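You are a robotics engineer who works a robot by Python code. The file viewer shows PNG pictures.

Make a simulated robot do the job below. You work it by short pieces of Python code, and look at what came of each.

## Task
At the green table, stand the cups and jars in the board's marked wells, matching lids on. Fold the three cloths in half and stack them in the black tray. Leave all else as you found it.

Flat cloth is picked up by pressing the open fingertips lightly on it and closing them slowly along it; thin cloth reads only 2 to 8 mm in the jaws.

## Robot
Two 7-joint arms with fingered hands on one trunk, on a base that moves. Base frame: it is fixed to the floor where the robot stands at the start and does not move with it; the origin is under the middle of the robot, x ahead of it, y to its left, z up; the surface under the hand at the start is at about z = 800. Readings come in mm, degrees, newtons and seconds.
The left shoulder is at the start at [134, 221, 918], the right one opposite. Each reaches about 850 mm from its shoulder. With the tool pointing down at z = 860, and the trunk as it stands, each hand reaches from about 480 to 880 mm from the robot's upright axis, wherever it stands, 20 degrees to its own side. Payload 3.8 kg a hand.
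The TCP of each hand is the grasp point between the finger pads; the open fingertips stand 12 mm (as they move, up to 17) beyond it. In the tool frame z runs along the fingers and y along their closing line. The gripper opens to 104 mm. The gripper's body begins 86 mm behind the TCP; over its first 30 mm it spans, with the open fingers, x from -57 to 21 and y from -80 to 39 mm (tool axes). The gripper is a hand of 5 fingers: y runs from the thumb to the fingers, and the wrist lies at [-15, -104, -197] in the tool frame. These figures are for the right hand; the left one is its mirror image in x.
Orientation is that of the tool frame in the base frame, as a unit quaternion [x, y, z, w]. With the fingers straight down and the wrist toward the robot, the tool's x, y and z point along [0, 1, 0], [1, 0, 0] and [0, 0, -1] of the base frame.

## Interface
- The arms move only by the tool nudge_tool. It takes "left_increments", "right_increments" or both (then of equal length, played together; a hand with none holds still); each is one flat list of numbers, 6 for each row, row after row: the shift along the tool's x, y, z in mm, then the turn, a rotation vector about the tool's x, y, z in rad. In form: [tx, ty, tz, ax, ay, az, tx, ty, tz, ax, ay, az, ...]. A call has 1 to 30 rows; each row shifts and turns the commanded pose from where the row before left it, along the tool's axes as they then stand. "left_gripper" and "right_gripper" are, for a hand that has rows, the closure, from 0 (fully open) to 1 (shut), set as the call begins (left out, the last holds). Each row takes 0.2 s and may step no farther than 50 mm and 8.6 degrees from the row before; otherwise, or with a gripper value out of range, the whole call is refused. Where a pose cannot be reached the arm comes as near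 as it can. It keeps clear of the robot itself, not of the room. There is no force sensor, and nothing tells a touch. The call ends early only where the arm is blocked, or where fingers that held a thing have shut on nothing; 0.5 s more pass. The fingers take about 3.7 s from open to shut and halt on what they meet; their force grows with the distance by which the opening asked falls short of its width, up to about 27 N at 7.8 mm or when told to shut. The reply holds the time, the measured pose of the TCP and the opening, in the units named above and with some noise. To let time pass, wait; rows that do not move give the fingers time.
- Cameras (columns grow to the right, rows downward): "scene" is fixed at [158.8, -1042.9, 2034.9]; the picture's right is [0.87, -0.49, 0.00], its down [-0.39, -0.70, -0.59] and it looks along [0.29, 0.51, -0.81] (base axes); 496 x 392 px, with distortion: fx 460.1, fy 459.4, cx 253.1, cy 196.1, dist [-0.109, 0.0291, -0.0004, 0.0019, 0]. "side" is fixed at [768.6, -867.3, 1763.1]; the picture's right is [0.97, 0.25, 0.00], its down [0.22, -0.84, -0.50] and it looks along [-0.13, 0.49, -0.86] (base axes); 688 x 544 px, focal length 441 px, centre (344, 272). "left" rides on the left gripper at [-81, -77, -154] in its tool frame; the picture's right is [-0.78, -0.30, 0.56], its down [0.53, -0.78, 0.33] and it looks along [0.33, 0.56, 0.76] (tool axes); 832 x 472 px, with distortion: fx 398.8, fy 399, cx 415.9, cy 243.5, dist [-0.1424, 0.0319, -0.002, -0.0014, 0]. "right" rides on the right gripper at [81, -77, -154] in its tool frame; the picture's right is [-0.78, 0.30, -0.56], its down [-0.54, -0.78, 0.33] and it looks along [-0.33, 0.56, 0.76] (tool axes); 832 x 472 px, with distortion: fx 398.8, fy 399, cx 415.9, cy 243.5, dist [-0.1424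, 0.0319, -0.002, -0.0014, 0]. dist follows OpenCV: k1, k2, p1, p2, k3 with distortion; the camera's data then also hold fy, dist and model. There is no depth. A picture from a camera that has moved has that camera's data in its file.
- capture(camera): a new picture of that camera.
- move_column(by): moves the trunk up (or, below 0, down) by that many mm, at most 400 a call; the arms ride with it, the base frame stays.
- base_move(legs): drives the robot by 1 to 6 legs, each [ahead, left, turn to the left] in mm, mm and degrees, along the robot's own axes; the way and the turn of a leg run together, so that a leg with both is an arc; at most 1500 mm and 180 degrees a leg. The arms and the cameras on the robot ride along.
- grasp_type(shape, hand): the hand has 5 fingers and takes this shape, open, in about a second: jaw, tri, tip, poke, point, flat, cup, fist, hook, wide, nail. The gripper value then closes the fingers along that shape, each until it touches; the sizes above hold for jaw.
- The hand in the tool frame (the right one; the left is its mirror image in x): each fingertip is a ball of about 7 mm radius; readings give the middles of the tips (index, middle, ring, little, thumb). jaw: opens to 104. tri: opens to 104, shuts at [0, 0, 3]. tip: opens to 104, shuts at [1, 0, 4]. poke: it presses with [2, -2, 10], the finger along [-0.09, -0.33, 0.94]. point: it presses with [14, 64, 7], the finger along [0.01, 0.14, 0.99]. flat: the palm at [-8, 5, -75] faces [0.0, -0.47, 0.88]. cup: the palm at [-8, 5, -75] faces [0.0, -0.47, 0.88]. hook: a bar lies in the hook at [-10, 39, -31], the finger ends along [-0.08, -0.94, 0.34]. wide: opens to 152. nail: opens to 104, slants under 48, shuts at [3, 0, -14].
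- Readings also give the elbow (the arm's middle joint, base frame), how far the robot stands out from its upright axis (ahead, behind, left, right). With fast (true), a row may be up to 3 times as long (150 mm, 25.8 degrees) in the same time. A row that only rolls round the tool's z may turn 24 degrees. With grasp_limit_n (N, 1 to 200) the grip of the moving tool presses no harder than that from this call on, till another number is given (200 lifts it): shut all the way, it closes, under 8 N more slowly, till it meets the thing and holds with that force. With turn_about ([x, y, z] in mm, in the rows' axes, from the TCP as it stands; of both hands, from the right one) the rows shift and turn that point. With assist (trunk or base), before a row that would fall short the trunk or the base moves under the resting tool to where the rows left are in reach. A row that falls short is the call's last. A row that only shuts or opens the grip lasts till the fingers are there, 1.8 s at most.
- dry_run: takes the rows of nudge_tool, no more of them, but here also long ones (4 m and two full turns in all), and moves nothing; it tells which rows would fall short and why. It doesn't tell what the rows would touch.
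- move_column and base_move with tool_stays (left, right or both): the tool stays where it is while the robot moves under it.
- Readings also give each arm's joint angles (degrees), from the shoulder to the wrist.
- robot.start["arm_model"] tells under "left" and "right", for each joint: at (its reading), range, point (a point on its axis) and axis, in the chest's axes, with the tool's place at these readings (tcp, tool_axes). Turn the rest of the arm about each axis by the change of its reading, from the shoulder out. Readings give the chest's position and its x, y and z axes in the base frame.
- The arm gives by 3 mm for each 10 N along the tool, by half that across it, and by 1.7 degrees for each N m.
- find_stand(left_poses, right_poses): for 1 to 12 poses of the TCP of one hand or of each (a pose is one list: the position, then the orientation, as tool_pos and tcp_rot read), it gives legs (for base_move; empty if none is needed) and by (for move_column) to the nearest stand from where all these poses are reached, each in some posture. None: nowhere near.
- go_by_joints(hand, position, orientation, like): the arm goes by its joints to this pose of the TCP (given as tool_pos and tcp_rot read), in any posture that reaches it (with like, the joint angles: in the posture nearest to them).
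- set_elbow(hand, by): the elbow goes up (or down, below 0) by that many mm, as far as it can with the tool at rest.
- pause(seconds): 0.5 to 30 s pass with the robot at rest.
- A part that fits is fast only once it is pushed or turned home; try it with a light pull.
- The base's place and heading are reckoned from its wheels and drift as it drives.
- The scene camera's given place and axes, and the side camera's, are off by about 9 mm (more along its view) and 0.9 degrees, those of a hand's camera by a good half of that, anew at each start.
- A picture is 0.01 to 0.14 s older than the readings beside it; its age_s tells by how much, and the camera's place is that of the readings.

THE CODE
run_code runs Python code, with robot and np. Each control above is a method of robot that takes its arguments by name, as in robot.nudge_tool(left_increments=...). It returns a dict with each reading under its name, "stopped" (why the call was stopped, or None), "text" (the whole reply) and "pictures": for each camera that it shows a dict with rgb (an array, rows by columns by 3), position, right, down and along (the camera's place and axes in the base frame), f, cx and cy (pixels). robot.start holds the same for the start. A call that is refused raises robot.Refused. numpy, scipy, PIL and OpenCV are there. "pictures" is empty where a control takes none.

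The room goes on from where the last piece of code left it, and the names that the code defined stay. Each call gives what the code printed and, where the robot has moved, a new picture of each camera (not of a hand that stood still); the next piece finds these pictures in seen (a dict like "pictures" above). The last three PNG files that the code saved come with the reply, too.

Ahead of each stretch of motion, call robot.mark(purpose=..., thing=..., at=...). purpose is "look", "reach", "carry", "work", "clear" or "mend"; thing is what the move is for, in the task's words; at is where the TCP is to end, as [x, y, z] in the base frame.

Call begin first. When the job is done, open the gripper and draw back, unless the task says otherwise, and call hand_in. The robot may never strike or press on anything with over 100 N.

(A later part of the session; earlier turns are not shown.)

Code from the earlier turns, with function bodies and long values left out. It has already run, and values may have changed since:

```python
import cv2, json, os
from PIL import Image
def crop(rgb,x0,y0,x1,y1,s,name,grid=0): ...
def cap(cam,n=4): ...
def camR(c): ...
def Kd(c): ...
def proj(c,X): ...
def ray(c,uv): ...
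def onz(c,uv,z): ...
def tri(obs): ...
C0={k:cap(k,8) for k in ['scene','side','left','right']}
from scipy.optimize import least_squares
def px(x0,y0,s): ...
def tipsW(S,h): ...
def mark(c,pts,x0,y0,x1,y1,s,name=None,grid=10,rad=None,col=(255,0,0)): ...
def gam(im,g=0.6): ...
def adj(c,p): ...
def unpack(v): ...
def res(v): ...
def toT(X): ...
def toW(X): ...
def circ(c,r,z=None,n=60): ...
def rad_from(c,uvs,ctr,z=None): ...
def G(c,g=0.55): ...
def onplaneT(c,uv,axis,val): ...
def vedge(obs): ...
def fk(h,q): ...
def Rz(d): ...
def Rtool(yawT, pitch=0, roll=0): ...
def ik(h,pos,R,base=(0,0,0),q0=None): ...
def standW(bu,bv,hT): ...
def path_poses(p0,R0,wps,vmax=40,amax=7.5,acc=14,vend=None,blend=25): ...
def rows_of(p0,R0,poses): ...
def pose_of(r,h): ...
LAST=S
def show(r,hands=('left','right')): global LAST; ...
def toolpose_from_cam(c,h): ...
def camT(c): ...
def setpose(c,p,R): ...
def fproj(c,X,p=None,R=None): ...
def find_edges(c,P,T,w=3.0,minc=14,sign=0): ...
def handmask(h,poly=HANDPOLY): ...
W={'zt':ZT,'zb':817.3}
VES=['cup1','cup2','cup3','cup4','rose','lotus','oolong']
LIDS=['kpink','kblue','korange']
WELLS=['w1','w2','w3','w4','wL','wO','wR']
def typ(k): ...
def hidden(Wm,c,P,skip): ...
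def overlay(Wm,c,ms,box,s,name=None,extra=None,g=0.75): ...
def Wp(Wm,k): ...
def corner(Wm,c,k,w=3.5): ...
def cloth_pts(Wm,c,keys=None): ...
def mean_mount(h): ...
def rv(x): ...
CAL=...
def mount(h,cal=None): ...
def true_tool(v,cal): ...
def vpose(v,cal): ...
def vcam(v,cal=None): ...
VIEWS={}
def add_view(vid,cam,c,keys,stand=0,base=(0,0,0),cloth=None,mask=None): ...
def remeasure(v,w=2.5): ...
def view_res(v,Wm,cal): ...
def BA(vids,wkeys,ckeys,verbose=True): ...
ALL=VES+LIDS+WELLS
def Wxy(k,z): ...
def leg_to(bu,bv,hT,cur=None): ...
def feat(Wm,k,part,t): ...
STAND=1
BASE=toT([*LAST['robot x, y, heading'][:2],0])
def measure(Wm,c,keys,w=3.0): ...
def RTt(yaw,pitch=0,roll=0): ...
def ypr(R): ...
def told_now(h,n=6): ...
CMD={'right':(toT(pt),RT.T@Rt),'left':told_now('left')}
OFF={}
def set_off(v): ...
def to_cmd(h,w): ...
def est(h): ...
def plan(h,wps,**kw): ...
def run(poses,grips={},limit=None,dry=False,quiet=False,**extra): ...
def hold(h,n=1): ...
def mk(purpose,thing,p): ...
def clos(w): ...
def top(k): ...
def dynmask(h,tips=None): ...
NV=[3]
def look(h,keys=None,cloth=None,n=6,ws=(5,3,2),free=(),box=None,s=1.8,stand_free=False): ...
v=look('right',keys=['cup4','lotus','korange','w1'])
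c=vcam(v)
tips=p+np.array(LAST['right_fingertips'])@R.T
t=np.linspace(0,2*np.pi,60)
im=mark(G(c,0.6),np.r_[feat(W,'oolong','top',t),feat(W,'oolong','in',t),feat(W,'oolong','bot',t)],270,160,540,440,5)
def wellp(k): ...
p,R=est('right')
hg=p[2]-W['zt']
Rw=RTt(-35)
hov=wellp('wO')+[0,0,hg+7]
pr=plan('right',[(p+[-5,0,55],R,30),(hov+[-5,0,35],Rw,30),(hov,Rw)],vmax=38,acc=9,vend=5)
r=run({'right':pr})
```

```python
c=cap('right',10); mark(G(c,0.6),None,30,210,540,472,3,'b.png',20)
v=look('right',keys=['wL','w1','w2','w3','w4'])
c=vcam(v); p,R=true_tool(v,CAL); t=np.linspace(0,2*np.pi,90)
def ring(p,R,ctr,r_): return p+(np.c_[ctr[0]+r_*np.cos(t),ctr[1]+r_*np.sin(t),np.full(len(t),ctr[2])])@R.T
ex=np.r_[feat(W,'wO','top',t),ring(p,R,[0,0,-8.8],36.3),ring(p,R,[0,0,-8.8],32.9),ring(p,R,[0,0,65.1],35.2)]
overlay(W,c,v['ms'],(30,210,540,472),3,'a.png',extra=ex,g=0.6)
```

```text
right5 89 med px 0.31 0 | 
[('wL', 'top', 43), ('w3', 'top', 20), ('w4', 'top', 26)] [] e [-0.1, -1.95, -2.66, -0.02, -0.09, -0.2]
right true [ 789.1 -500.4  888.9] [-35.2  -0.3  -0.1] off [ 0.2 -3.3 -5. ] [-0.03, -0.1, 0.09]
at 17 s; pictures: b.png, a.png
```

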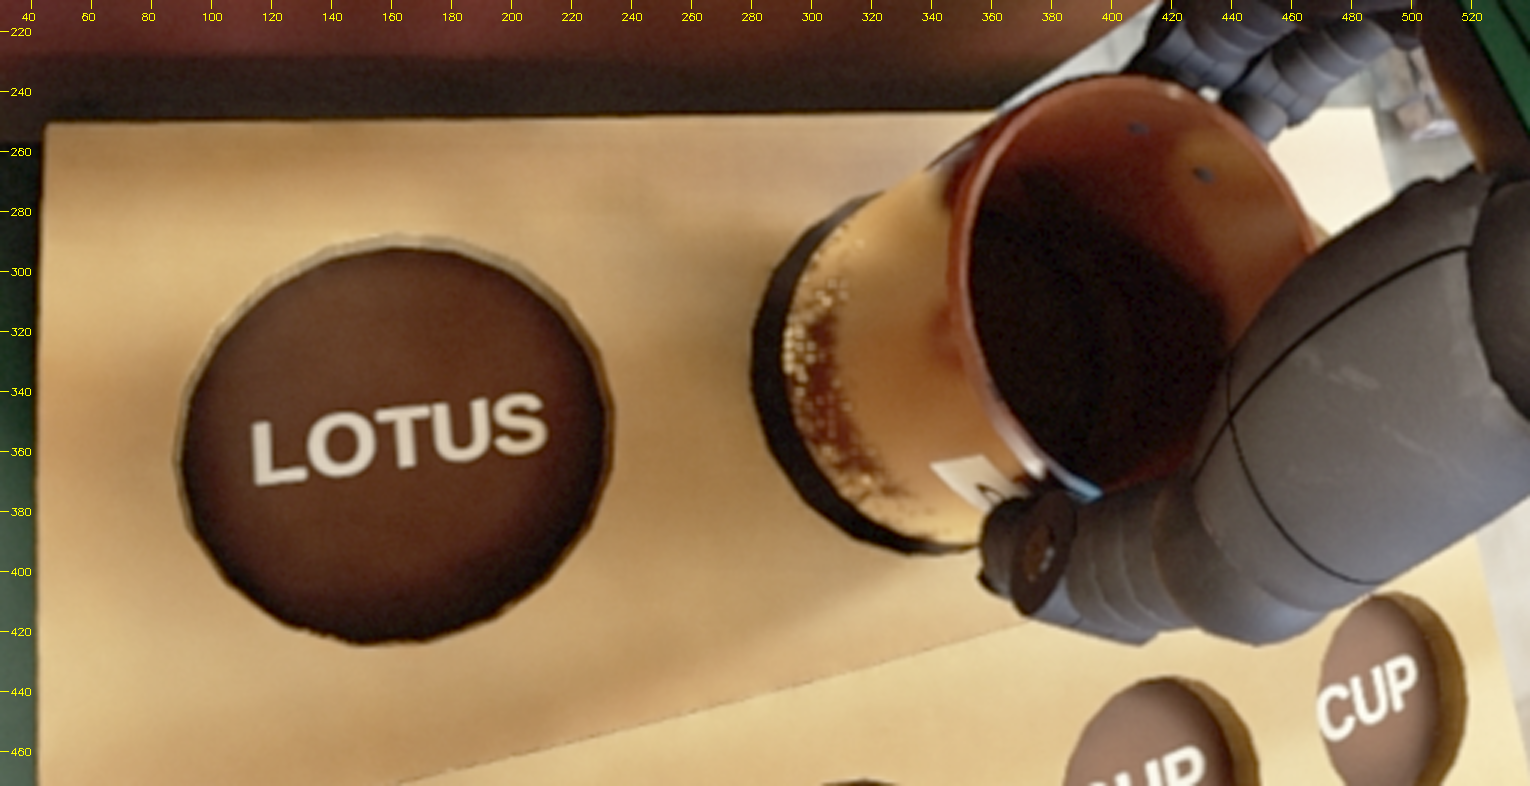

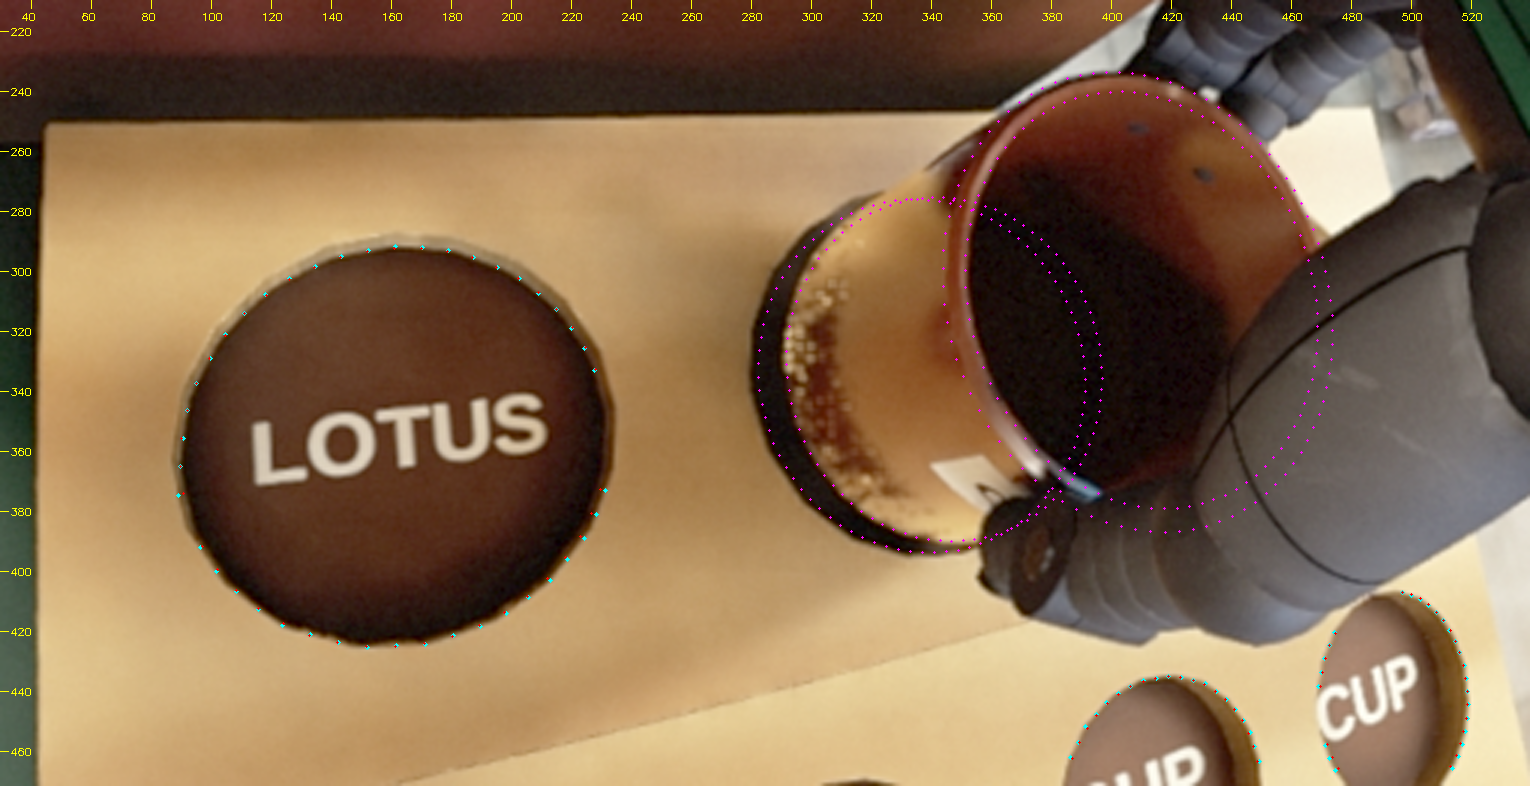

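```python
W['wd']=9.0
for k in ['wc','wL','wO','wR']: W[k+'.r']+=0.8
W.update({'bd.uF':846.5,'bd.vL':-346.5,'bd.uN':643.5,'bd.vR':-649.,'bd.a':0.0})
_feat=feat
def feat(Wm,k,part,t):
    if k=='bd':
        a=np.radians(Wm['bd.a'])
        if part in('F','N'): return np.c_[Wm['bd.u'+part]-a*(t+498),t,np.full(len(t),Wm['zb'])]
        return np.c_[t,Wm['bd.v'+part]+a*(t-745),np.full(len(t),Wm['zb'])]
    if k in WELLS:
        P=_feat(Wm,k,'top',t)
        if part=='floor': P[:,2]-=Wm['wd']
        return P
    y=typ(k); cs=np.c_[np.cos(t),np.sin(t)]
    if k in LIDS: return _feat(Wm,k,part,t)
    z0=Wm['zt']+Wm.get(k+'.dz',0); r_,z={'top':(Wm[y+'.r'],z0+Wm[y+'.h']),'in':(Wm[y+'.ri'],z0+Wm[y+'.h']),'bot':(Wm[y+'.rb'],z0)}[part]
    return np.c_[Wm[k+'.u']+r_*cs[:,0],Wm[k+'.v']+r_*cs[:,1],np.full(len(t),z)]
_measure=measure
def measure(Wm,c,keys,w=3.0):
    out=_measure(Wm,c,[k for k in keys if k not in WELLS and k!='bd'],w)
    for k in keys:
        if k=='bd':
            for part,t,T in [('F',np.linspace(-640,-355,40),[0,1,0]),('N',np.linspace(-640,-355,40),[0,-1,0]),('L',np.linspace(652,838,30),[-1,0,0]),('R',np.linspace(652,838,30),[1,0,0])]:
                P=feat(Wm,k,part,t); T=np.tile(np.array(T,float),(len(t),1)); e,n,ok=find_edges(c,P,-T,w,sign=-1,minc=12); ok&=~hidden(Wm,c,P,k)
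                nn=np.cross(T[0],[0,0,1.]); side=np.linalg.norm(fproj(c,P-[0,0,15])-fproj(c,P),axis=1); facing=(c['position']-P)@nn>0
                ok&=~(facing&(np.abs(((fproj(c,P-[0,0,15])-fproj(c,P))*n).sum(1))<2*w+1))
                if ok.sum()>=4: out.append((k,part,t[ok],e[ok],n[ok]))
        if k not in WELLS: continue
        t=np.linspace(0,2*np.pi,60,endpoint=False); T=np.c_[-np.sin(t),np.cos(t),0*t]; P=feat(Wm,k,'top',t); F=feat(Wm,k,'floor',t)
        e,n,ok=find_edges(c,P,-T,w,sign=1,minc=10); wall=((fproj(c,P)-fproj(c,F))*n).sum(1); hid=hidden(Wm,c,P,k)
        ok&=((wall<0.3)|(wall>w+2.5))&~hid
        if ok.sum()>=4: out.append((k,'top',t[ok],e[ok],n[ok]))
        e,n,ok=find_edges(c,F,-T,w,minc=8); ok&=(wall>w+1.0)&~hid&~hidden(Wm,c,F,k)
        if ok.sum()>=4: out.append((k,'floor',t[ok],e[ok],n[ok]))
    return out
def held_mask(h,ctr,r_,hh,Rh=np.eye(3)):
    Rc,tc=mount(h); t=np.linspace(0,2*np.pi,40); P=np.concatenate([np.array(ctr)+np.c_[r_*np.cos(t),r_*np.sin(t),np.full(40,z)]@Rh.T for z in(0,hh)])
    m=np.zeros((472,832),np.uint8); cv2.fillConvexPoly(m,cv2.convexHull(fproj(C0[h],P,tc,Rc).astype(np.int32)),1); return cv2.dilate(m,np.ones((7,7),np.uint8))
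v=VIEWS['right5']; v['c']['mask']=dynmask('right')|held_mask('right',[0,0,-8.8],36.3,74); v['keys']=WELLS+['bd']
for x in VIEWS.values():
    if 'bd' not in x['keys']: x['keys'].append('bd')
VES.append('oolong')
for x in VIEWS.values():
    if x is not v: remeasure(x,1.8)
VES.remove('oolong')
bk=['zb','wd','wc.r','wL.r','wO.r','wR.r']+[k+a for k in WELLS for a in('.u','.v')]+['bd.uF','bd.vL','bd.uN','bd.vR','bd.a']
for w_ in [3.5,2.5,1.8]:
    remeasure(v,w_); BA(list(VIEWS),bk,['e.right5'],verbose=w_<2)
print({k:round(float(W[k]),1) for k in bk},CAL['e.right5']); set_off(v)
overlay(W,vcam(v),v['ms'],(30,210,540,472),3,'a.png',g=0.6)
```

```text
scene1 707 med px 0.15 9 | side1 659 med px 0.09 11 | left0 177 med px 0.11 1 | left1 237 med px 0.12 4 | right0 211 med px 0.10 3 | right1 338 med px 0.10 5 | left2 322 med px 0.11 4 | right2 291 med px 0.12 1 | right3 157 med px 0.21 0 | right4 124 med px 0.19 0 | right5 170 med px 0.13 0 | 
{'zb': 817.9, 'wd': 9.6, 'wc.r': 26.0, 'wL.r': 34.3, 'wO.r': 38.1, 'wR.r': 29.7, 'w1.u': 689.7, 'w1.v': -389.7, 'w2.u': 690.3, 'w2.v': -461.9, 'w3.u': 690.4, 'w3.v': -534.0, 'w4.u': 690.6, 'w4.v': -606.0, 'wL.u': 790.4, 'wL.v': -399.5, 'wO.u': 790.4, 'wO.v': -497.5, 'wR.u': 790.6, 'wR.v': -596.0, 'bd.uF': 845.9, 'bd.vL': -347.4, 'bd.uN': 644.6, 'bd.vR': -648.4, 'bd.a': 0.1} [ 0.4 -1.  -1.2  0.1 -0.  -0.1]
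right true [ 789.5 -499.4  890.3] [-35.   -0.2  -0. ] off [ 0.7 -2.4 -3.6] [0.07, -0.04, 0.23]
at 17 s; pictures: a.png
```

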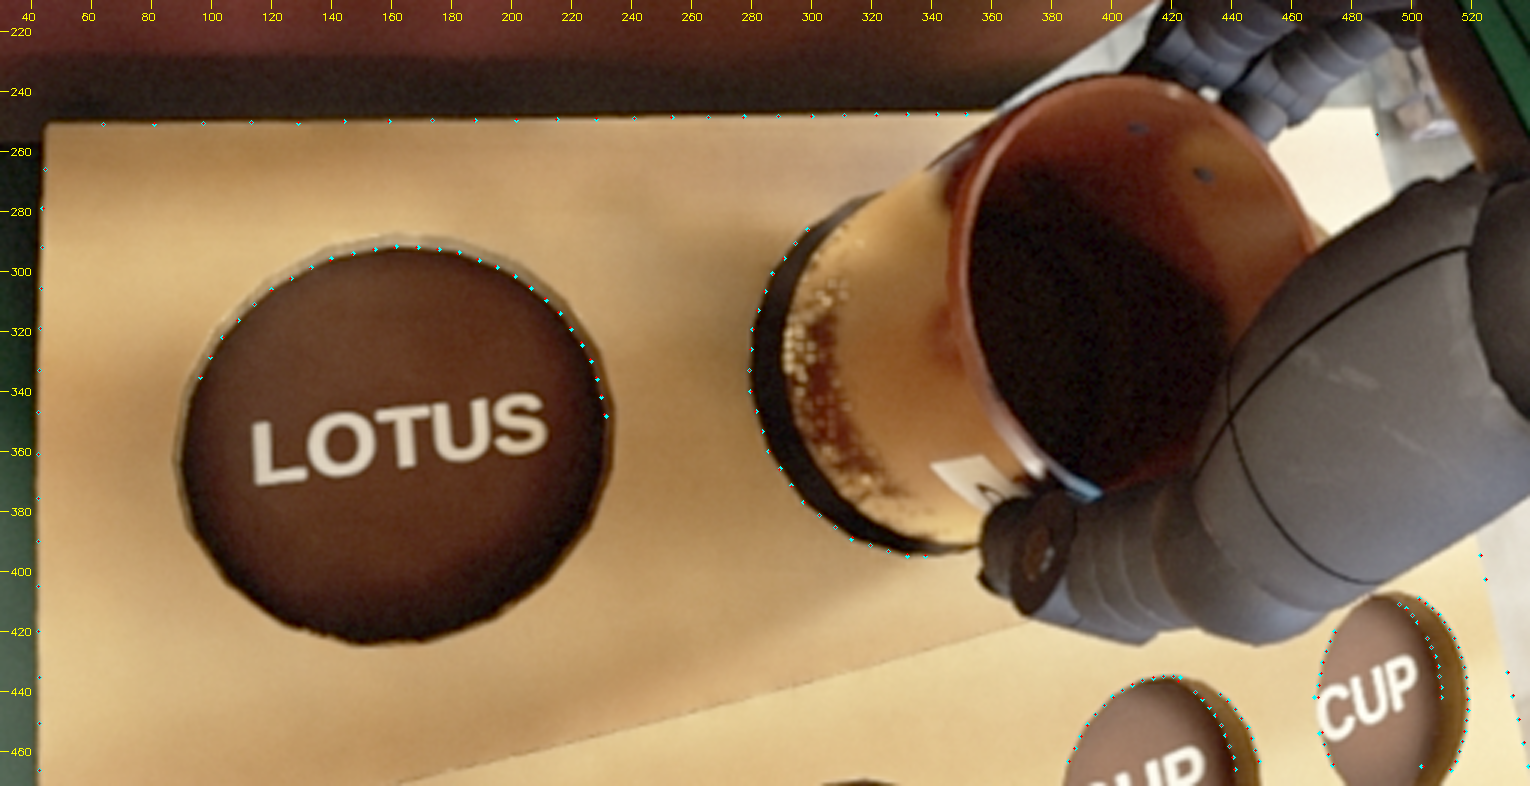

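```python
def fit_held(v,y,x0,ws=(4,2.5,1.8),box=(250,200,520,440),zs=1.0,ts=1.5,name='a.png'):
    """x0: top centre in tool frame (3) + tilt about tool x,y (deg). Returns x, bottom centre (world), axis (world)."""
    h=v['cam']; Rc,tc=mount(h); c=setpose(v['c'],tc,Rc); c['mask']=dynmask(h); x=np.array(x0,float); x0=x.copy()
    r_,ri,rb_,hh=[W[y+a] for a in('.r','.ri','.rb','.h')]
    def F(x,part,t):
        Rh=rv([x[3],x[4],0])
        if part=='side': L=np.c_[r_*np.cos(t[:,0]),r_*np.sin(t[:,0]),t[:,1]]
        else:
            rr,z={'top':(r_,0),'in':(ri,0),'bot':(rb_,hh)}[part]; L=np.c_[rr*np.cos(t),rr*np.sin(t),np.full(len(t),z)]
        return x[:3]+L@Rh.T
    for w_ in ws:
        d=rv([x[3],x[4],0]).T@(tc-x[:3]); a0=np.arctan2(d[1],d[0]); al=np.arccos(r_/np.hypot(*d[:2])); ms=[]
        zz=np.linspace(6,hh-4,12)
        for part,t in [('top',a0+np.linspace(al,2*np.pi-al,50)),('in',np.linspace(0,2*np.pi,70)),('bot',a0+np.linspace(-al+.15,al-.15,36)),('side',np.c_[np.repeat([a0-al,a0+al],12),np.tile(zz,2)])]:
            P=F(x,part,t); T=np.tile([0,0,1.],(len(t),1)) if part=='side' else np.c_[-np.sin(t),np.cos(t),0*t]
            e,n,ok=find_edges(c,P,T,w_,minc=6,sign=(1 if part=='in' else 0)); ms.append((part,t[ok],e[ok],n[ok]))
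        def f(x):
            r=np.concatenate([((fproj(c,F(x,p,t))-e)*n).sum(1)/0.6 for p,t,e,n in ms if len(t)]); r=np.sign(r)*np.sqrt(np.log1p(r*r))
            return np.r_[r,(x-x0)/[4,4,zs,ts,ts]]
        x=least_squares(f,x).x
    x0b,y0b,x1b,y1b=box; s=5; im=mark(G(c,0.6),None,*box,s,grid=20); q=lambda p:(int(round((p[0]-x0b+.5)*s)),int(round((p[1]-y0b+.5)*s)))
    for p,t,e,n in ms:
        for a in e: cv2.circle(im,q(a),2,(0,255,255),-1)
        if len(t):
            for a in fproj(c,F(x,p,t)): cv2.circle(im,q(a),1,(255,0,0),-1)
    if name: Image.fromarray(im).save(name)
    p,R=true_tool(v,CAL); ax=R@rv([x[3],x[4],0])@[0,0,1.]; b=p+R@x[:3]+ax*hh
    print('held',np.round(x,2).tolist(),[(m[0],len(m[1])) for m in ms],'res %.2f'%np.median(np.abs(f(x)[:-5])*0.6),'bottom',b,'lean deg',np.degrees(-ax[:2]))
    return x,b,ax
x,b,ax=fit_held(v,'oolong',[0,0,-8.8,0,0]); print('well - bottom',wellp('wO')-b)
```

```text
held [-0.12, 0.27, -8.81, 0.17, 0.54] [('top', 8), ('in', 24), ('bot', 36), ('side', 12)] res 0.27 bottom [ 790.1 -499.1  825.2] lean deg [-0.3 -0.4]
well - bottom [ 0.3  1.6 -7.4]
at 17 s; pictures: a.png
```

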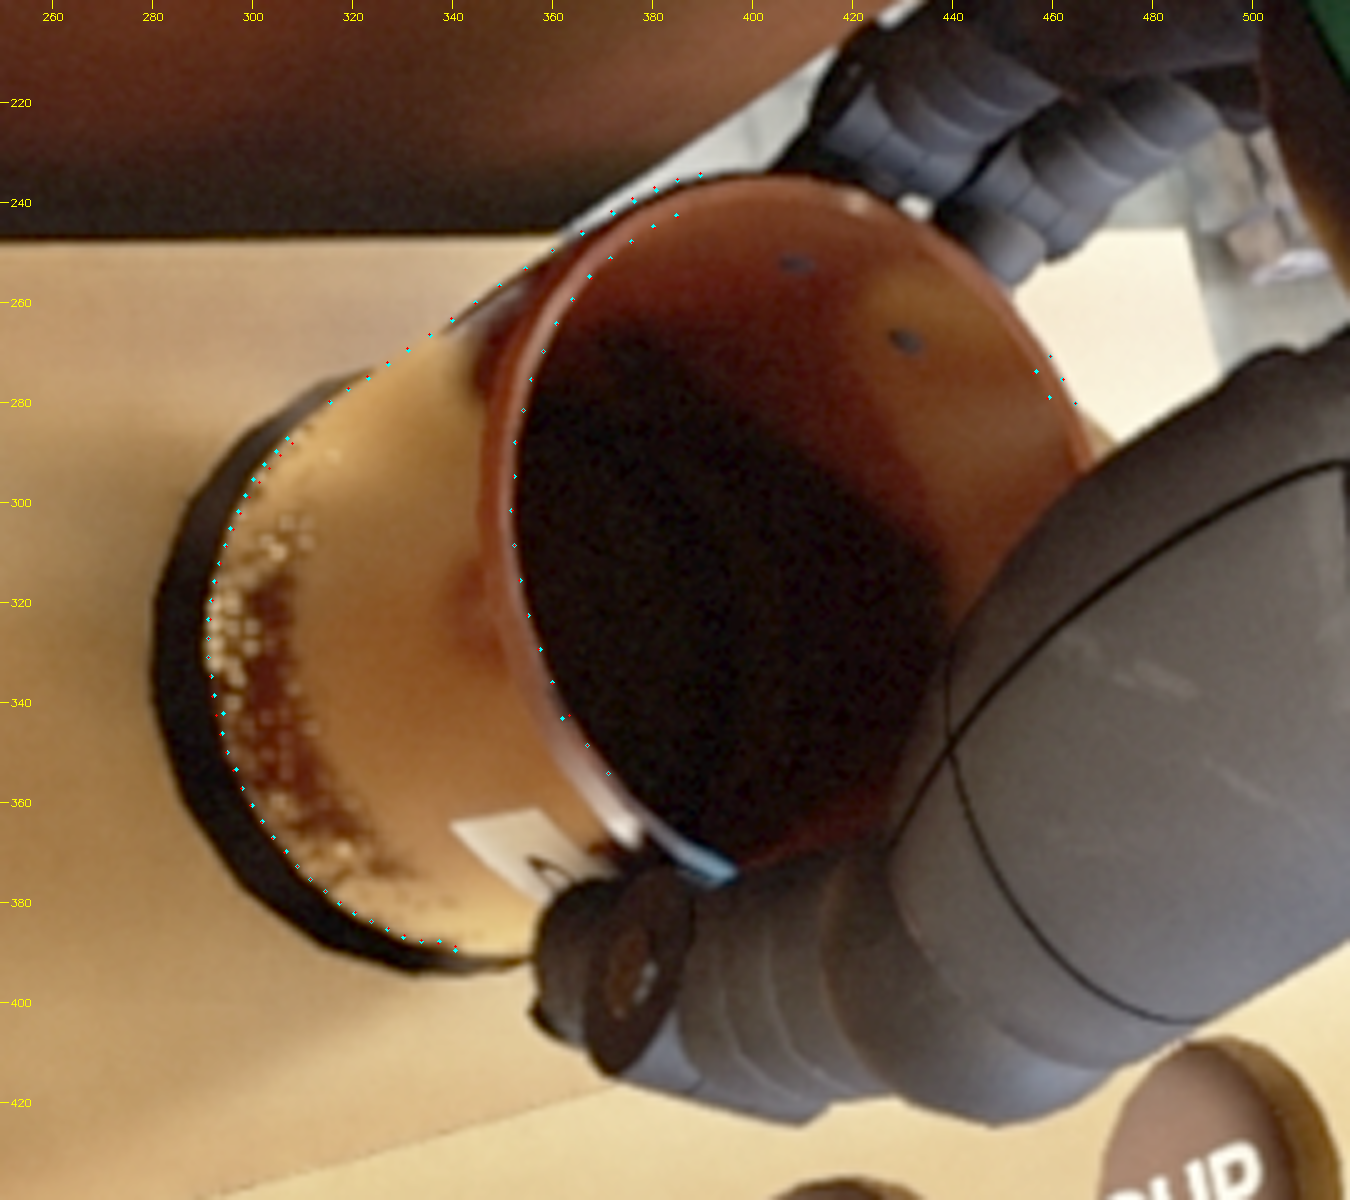

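```python
def lower_into(h,wk_,b,extra=0.3):
    p,R=est(h); d=wellp(wk_)-b
    return plan(h,[(p+[d[0],d[1],max(min(0,d[2]+4),-4)],R,2),(p+[d[0],d[1],d[2]-W['wd']-extra],R)],vmax=6,acc=3,vend=2)
r=run({'right':lower_into('right','wO',b)})
v=look('right',keys=['wL','w1','w2','w3','w4','bd'])
x,b,ax=fit_held(v,'oolong',x); print('well - bottom',wellp('wO')-b)
```

```text
t 18.0 stopped None base [103.9, -92.6, -6.1] chest [161.4, -99.3, 1032.6]
right T [ 789.4 -495.7  878.1] ypr [-35.3  -0.4   0.1] w 62.3 q [106.7, 78.0, -80.7, 90.1, 59.0, -77.4, 56.8] elbT [ 379.5 -532.9 1025.1]
   right rows 4 meas-cmd [ 0.2 -0.3  1.4] [ 0.1 -0.3 -0. ] w 62.3
right6 167 med px 0.16 0 | 
[('wL', 'top', 13), ('wL', 'floor', 29), ('w3', 'top', 21), ('w3', 'floor', 9), ('w4', 'top', 36), ('w4', 'floor', 13), ('bd', 'F', 25), ('bd', 'L', 14), ('bd', 'R', 7)] [] e [0.31, -0.86, -1.25, 0.12, -0.06, -0.03]
right true [ 790.1 -498.   873.8] [-35.   -0.2   0. ] off [ 1.  -2.6 -2.9] [0.1, -0.11, 0.23]
held [0.22, 0.08, -9.79, 0.79, 0.45] [('top', 7), ('in', 24), ('bot', 27), ('side', 12)] res 0.24 bottom [ 790.1 -496.9  809.7] lean deg [ 0.2 -0.7]
well - bottom [ 0.4 -0.6  8.1]
at 18 s; pictures: scene, right, side, a.png
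```

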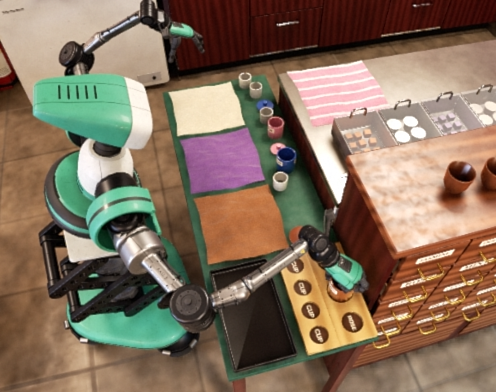

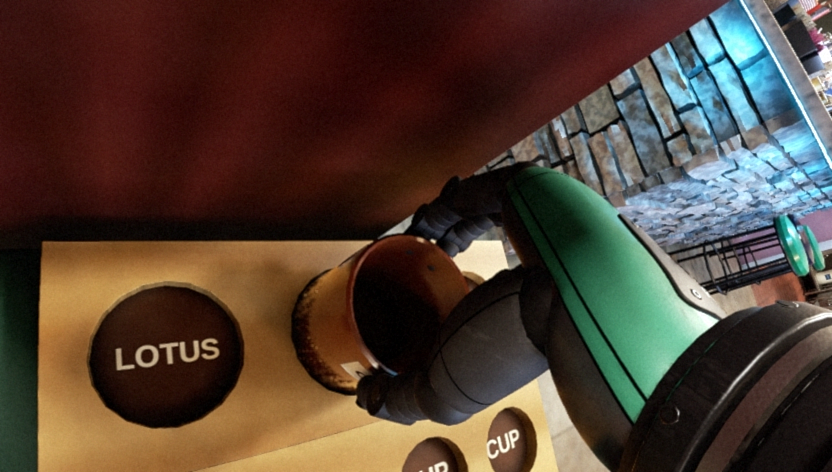

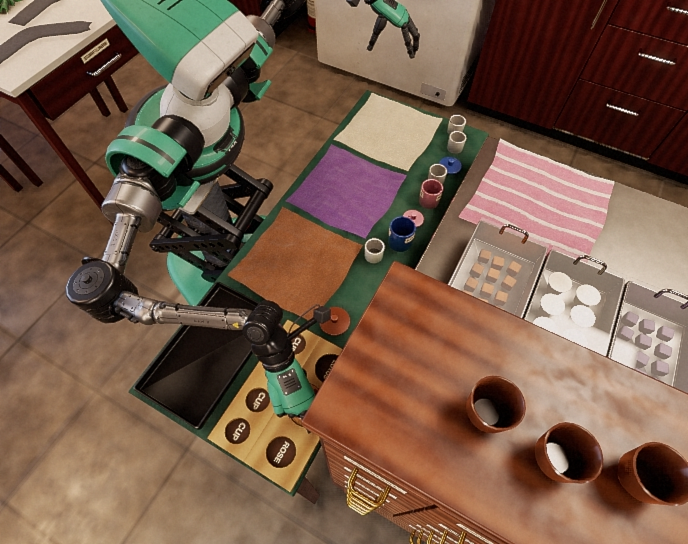

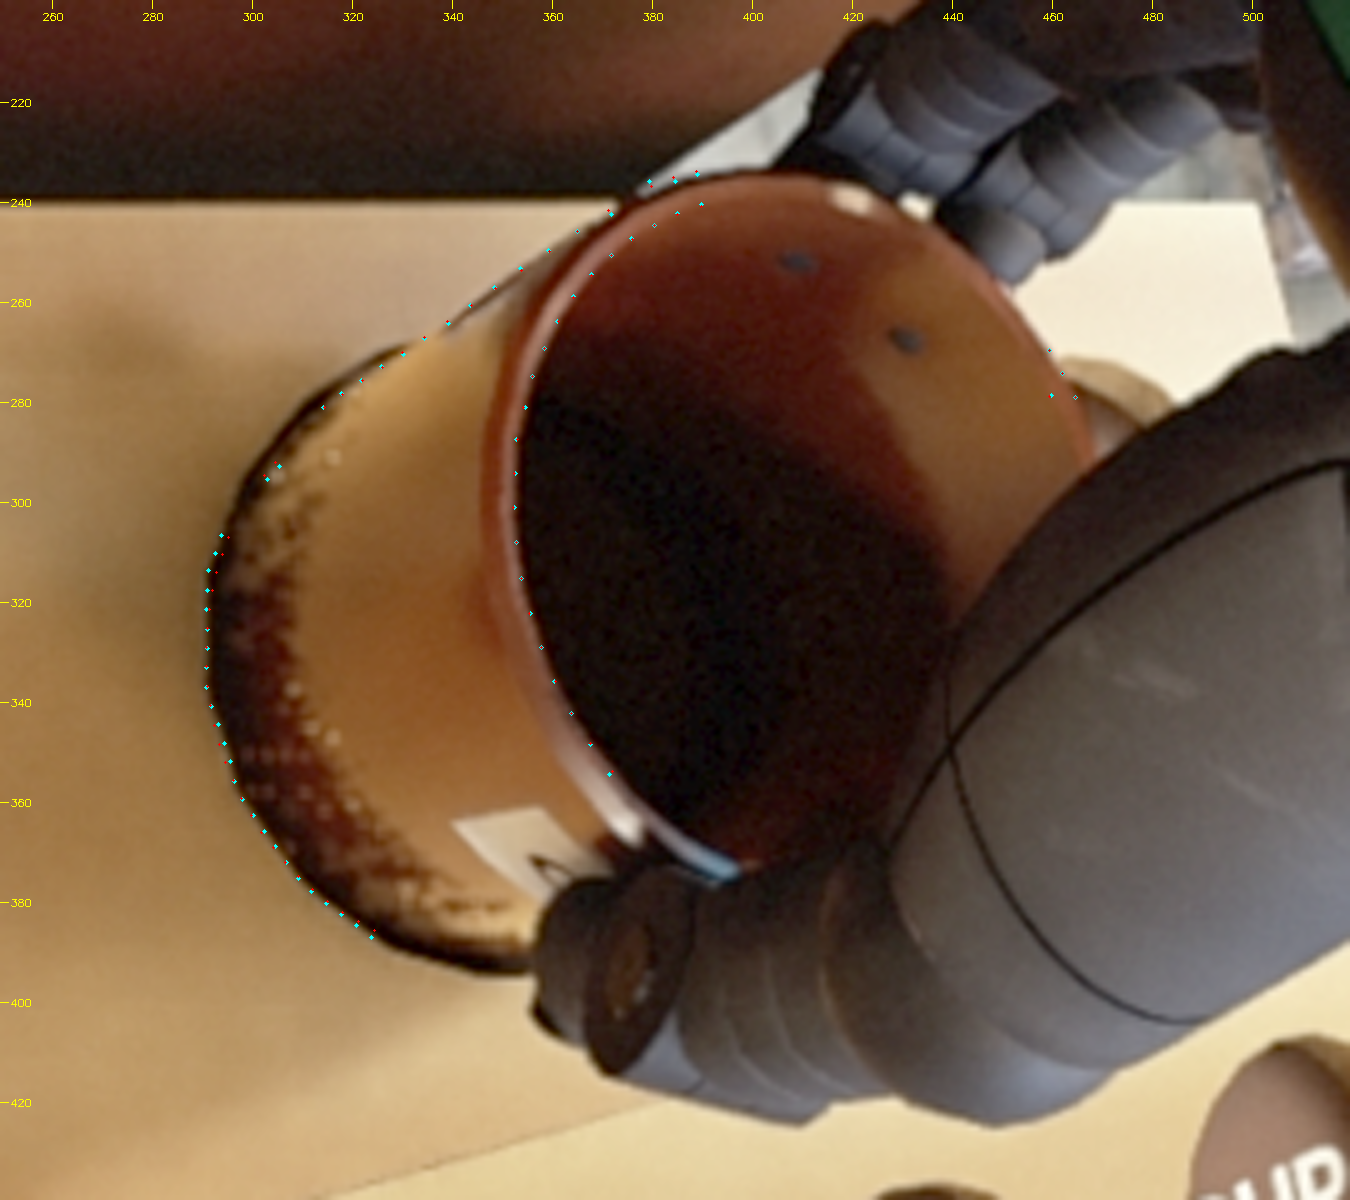

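```python
def seat(k,wk_):
    W[k+'.u'],W[k+'.v']=W[wk_+'.u'],W[wk_+'.v']; W[k+'.dz']=W['zb']-W['wd']-W['zt']
    if k not in VES: VES.append(k)
    if k not in ALL: ALL.append(k)
def take(k):
    if k in VES: VES.remove(k)
    if k in ALL: ALL.remove(k)
W_START=dict(W); import copy; CAL_START=copy.deepcopy(CAL)
p,R=est('right'); mk('clear','OOLONG jar',p+[0,0,45])
r=run({'right':hold('right')},grips={'right':clos(86)},quiet=True)
seat('oolong','wO')
g=top('cup4')+[0,0,-9]; Rg=RTt(-20)
pr=plan('right',[(p+[-3,0,52],R,25),(g+[0,-20,75],Rg,40),(g+[0,0,38],Rg)],vmax=42,acc=11,vend=6)
mk('reach','cup',g); r=run({'right':pr})
v=look('right',box=(0,100,620,472),s=2.2)
```

```text
t 19.6 stopped None base [103.9, -92.6, -6.1] chest [161.4, -99.4, 1032.5]
   right rows 1 meas-cmd [-0.1  0.1  0.6] [-0.  -0.2 -0. ] w 85.6
t 23.3 stopped None base [103.9, -92.6, -6.1] chest [161.6, -99.3, 1032.3]
right T [732.5 -80.9 878. ] ypr [-20.5  -0.   -0.4] w 85.6 q [109.1, 33.7, -83.1, 102.0, 55.7, -100.6, 91.2] elbT [ 527.8 -367.5 1031.7]
   right rows 17 meas-cmd [-0.1 -0.1  0.4] [-0.3 -0.  -0.2] w 85.6
right7 191 med px 0.13 1 | 
[('cup4', 'top', 22), ('cup4', 'bot', 13), ('cup4', 'in', 36), ('lotus', 'top', 30), ('lotus', 'bot', 13), ('lotus', 'in', 35), ('kpink', 'rim', 40)] ['puFR'] e [-0.37, 0.1, -0.82, -0.13, 0.24, 0.08]
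right true [732.6 -81.9 874.1] [-20.1   0.3  -0.7] off [-0.  -1.1 -3.6] [-0.46, 0.44, 0.17]
at 23 s; pictures: scene, right, side, a.png
```

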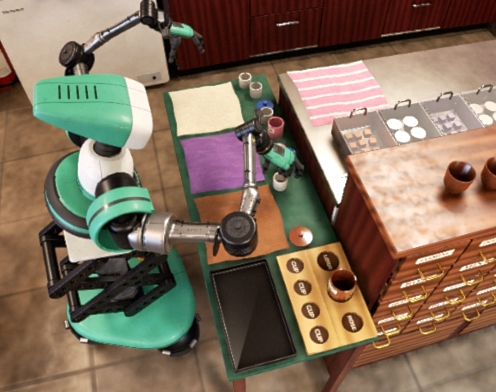

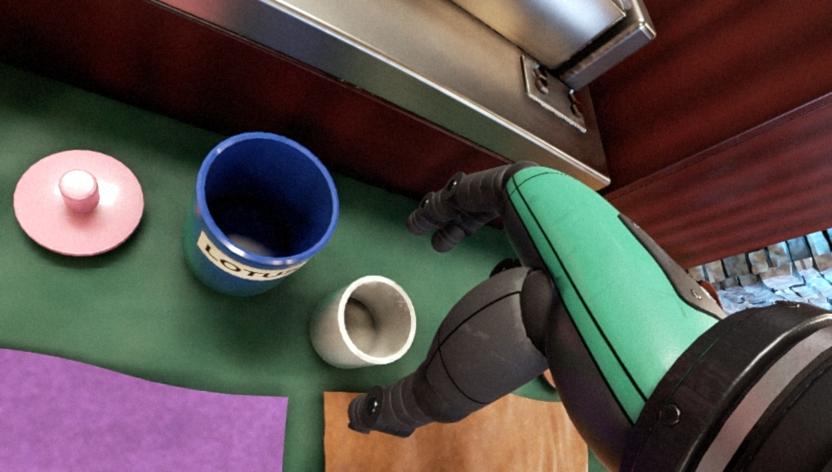

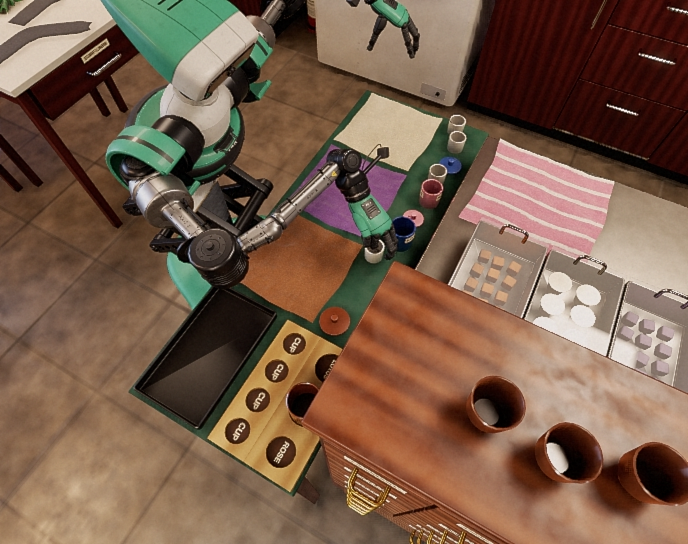

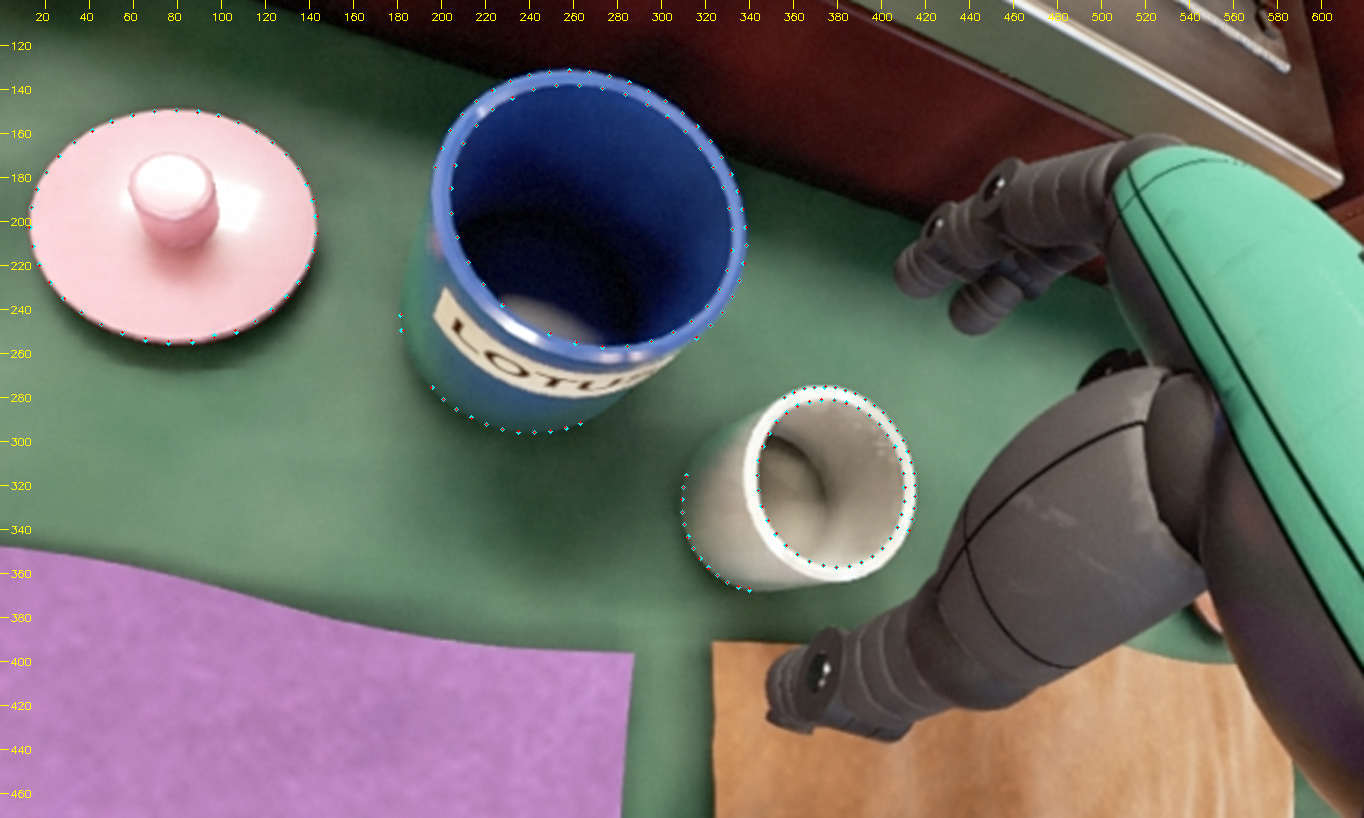

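```python
OFF_BOARD=(np.array([0.7,-2.4,-3.6]),rv([0.07,-0.04,0.23]))
def grab(k,yaw,force,depth=9,clear=14):
    g=top(k)+[0,0,-depth]; Rg=RTt(yaw); dia=2*W[typ(k)+'.r']
    run({'right':plan('right',[(g+[0,0,22],Rg,8),(g,Rg)],vmax=14,acc=6,vend=3)},grips={'right':clos(dia+clear)},quiet=True)
    r=run({'right':hold('right')},grips={'right':1.0},limit=force); print(r['right_fingertips']); return r
def carry_to(k,wk_,yaw,thing,zsafe,via=None,depth=9,off=None):
    p,R=est('right'); hg=W[typ(k)+'.h']-depth; Rw=RTt(yaw); hov=wellp(wk_)+[0,0,hg+7]
    first=to_cmd('right',(np.r_[p[0]-4,p[1],zsafe+hg],R,25)); OFF['right']=off or OFF_BOARD
    mid=[to_cmd('right',(np.r_[u_,v_,zsafe+hg],RTt(y_),60)) for u_,v_,y_ in (via or [])]
    pr=path_poses(*CMD['right'],[first]+mid+[to_cmd('right',(np.r_[hov[0]-3,hov[1],max(zsafe+hg,hov[2]+25)],Rw,25)),to_cmd('right',(hov,Rw))],vmax=42,acc=10,vend=5)
    d=run({'right':pr},dry=True)
    if 'every row is in reach' not in d: return None
    mk('carry',thing,hov+[0,0,-17]); r=run({'right':pr}); print(r['right_fingertips']); take(k); return r
def look_held(k,wk_,x0=None,keys=None):
    y=typ(k); x0=[0,0,-9,0,0] if x0 is None else x0; h='right'; vid=h+str(NV[0]); NV[0]+=1
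    v=add_view(vid,h,cap(h,8),keys or (ALL+['bd']),STAND,BASE,mask=dynmask(h)|held_mask(h,x0[:3],W[y+'.r']+1,W[y+'.h']))
    p,R=est(h); pt_,Rt_=true_tool(v,CAL); CAL['e.'+vid][:3]=p-pt_
    for w_ in (5,3,1.8): remeasure(v,w_); BA([vid],[],['e.'+vid],verbose=w_<2)
    print([(m[0],m[1],len(m[2])) for m in v['ms']]); set_off(v)
    overlay(W,vcam(v),v['ms'],(0,130,620,472),2.2,'b.png',g=0.6)
    x,b,ax=fit_held(v,y,x0); print('well - bottom',wellp(wk_)-b); return v,x,b
r=grab('cup4',-20,10)
if 36<r['right_width']<52:
    r=carry_to('cup4','w4',-35,'cup',850,via=[(690,-330,-28)])
    v,x,b=look_held('cup4','w4')
```

```text
t 24.8 stopped None base [103.9, -92.6, -6.1] chest [162.2, -99.4, 1031.5]
   right rows 6 meas-cmd [-0.5  0.2  0.4] [ 0.1 -0.3  0.2] w 64.7
t 26.6 stopped None base [103.9, -92.6, -6.1] chest [162.1, -99.4, 1031.5]
right T [733.4 -82.1 840.6] ypr [-20.   -0.5   0.8] w 40.1 q [106.5, 35.3, -86.1, 104.0, 52.6, -96.4, 93.9] elbT [ 525.3 -374.4 1018. ]
   right rows 1 meas-cmd [-0.2  0.1  0.3] [ 0.1 -0.3  0.2] w 40.1
[[8.7, 26.2, 4.2], [-8.5, 25.3, 3.9], [-23.2, -6.0, -59.9], [-35.6, -7.3, -66.3], [0.0, -31.3, 2.6]]
20 rows; [('every row is in reach', '')]
t 31.1 stopped None base [103.9, -92.6, -6.1] chest [161.3, -99.3, 1032.4]
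right T [ 689.8 -603.8  863.3] ypr [-35.1  -0.1  -0. ] w 39.9 q [105.6, 100.9, -82.2, 98.7, 65.8, -68.5, 45.0] elbT [ 267.3 -562.  1025.8]
   right rows 20 meas-cmd [-0.1 -0.3  0.1] [-0.  -0.1  0.1] w 39.9
[[8.7, 26.2, 4.2], [-8.5, 25.3, 3.9], [-25.7, -4.3, -65.0], [-37.2, -6.4, -70.7], [0.0, -31.3, 2.6]]
right8 284 med px 0.43 0 | 
[('oolong', 'top', 18), ('oolong', 'in', 27), ('w2', 'top', 25), ('w2', 'floor', 16), ('w3', 'top', 40), ('w3', 'floor', 28), ('w4', 'top', 11), ('wR', 'top', 49), ('wR', 'floor', 27), ('bd', 'F', 13), ('bd', 'N', 17), ('bd', 'R', 13)]
right true [ 689.8 -605.2  859. ] [-35.1   0.1  -0.1] off [-0.1 -1.6 -4.2] [0.04, 0.11, 0.16]
held [0.79, 0.79, -9.51, 0.09, -0.85] [('top', 2), ('in', 21), ('bot', 23), ('side', 9)] res 0.19 bottom [ 690.4 -605.5  824.7] lean deg [0.7 0.7]
well - bottom [ 0.2 -0.5 -6.9]
at 31 s; pictures: scene, right, side, b.png, a.png
```

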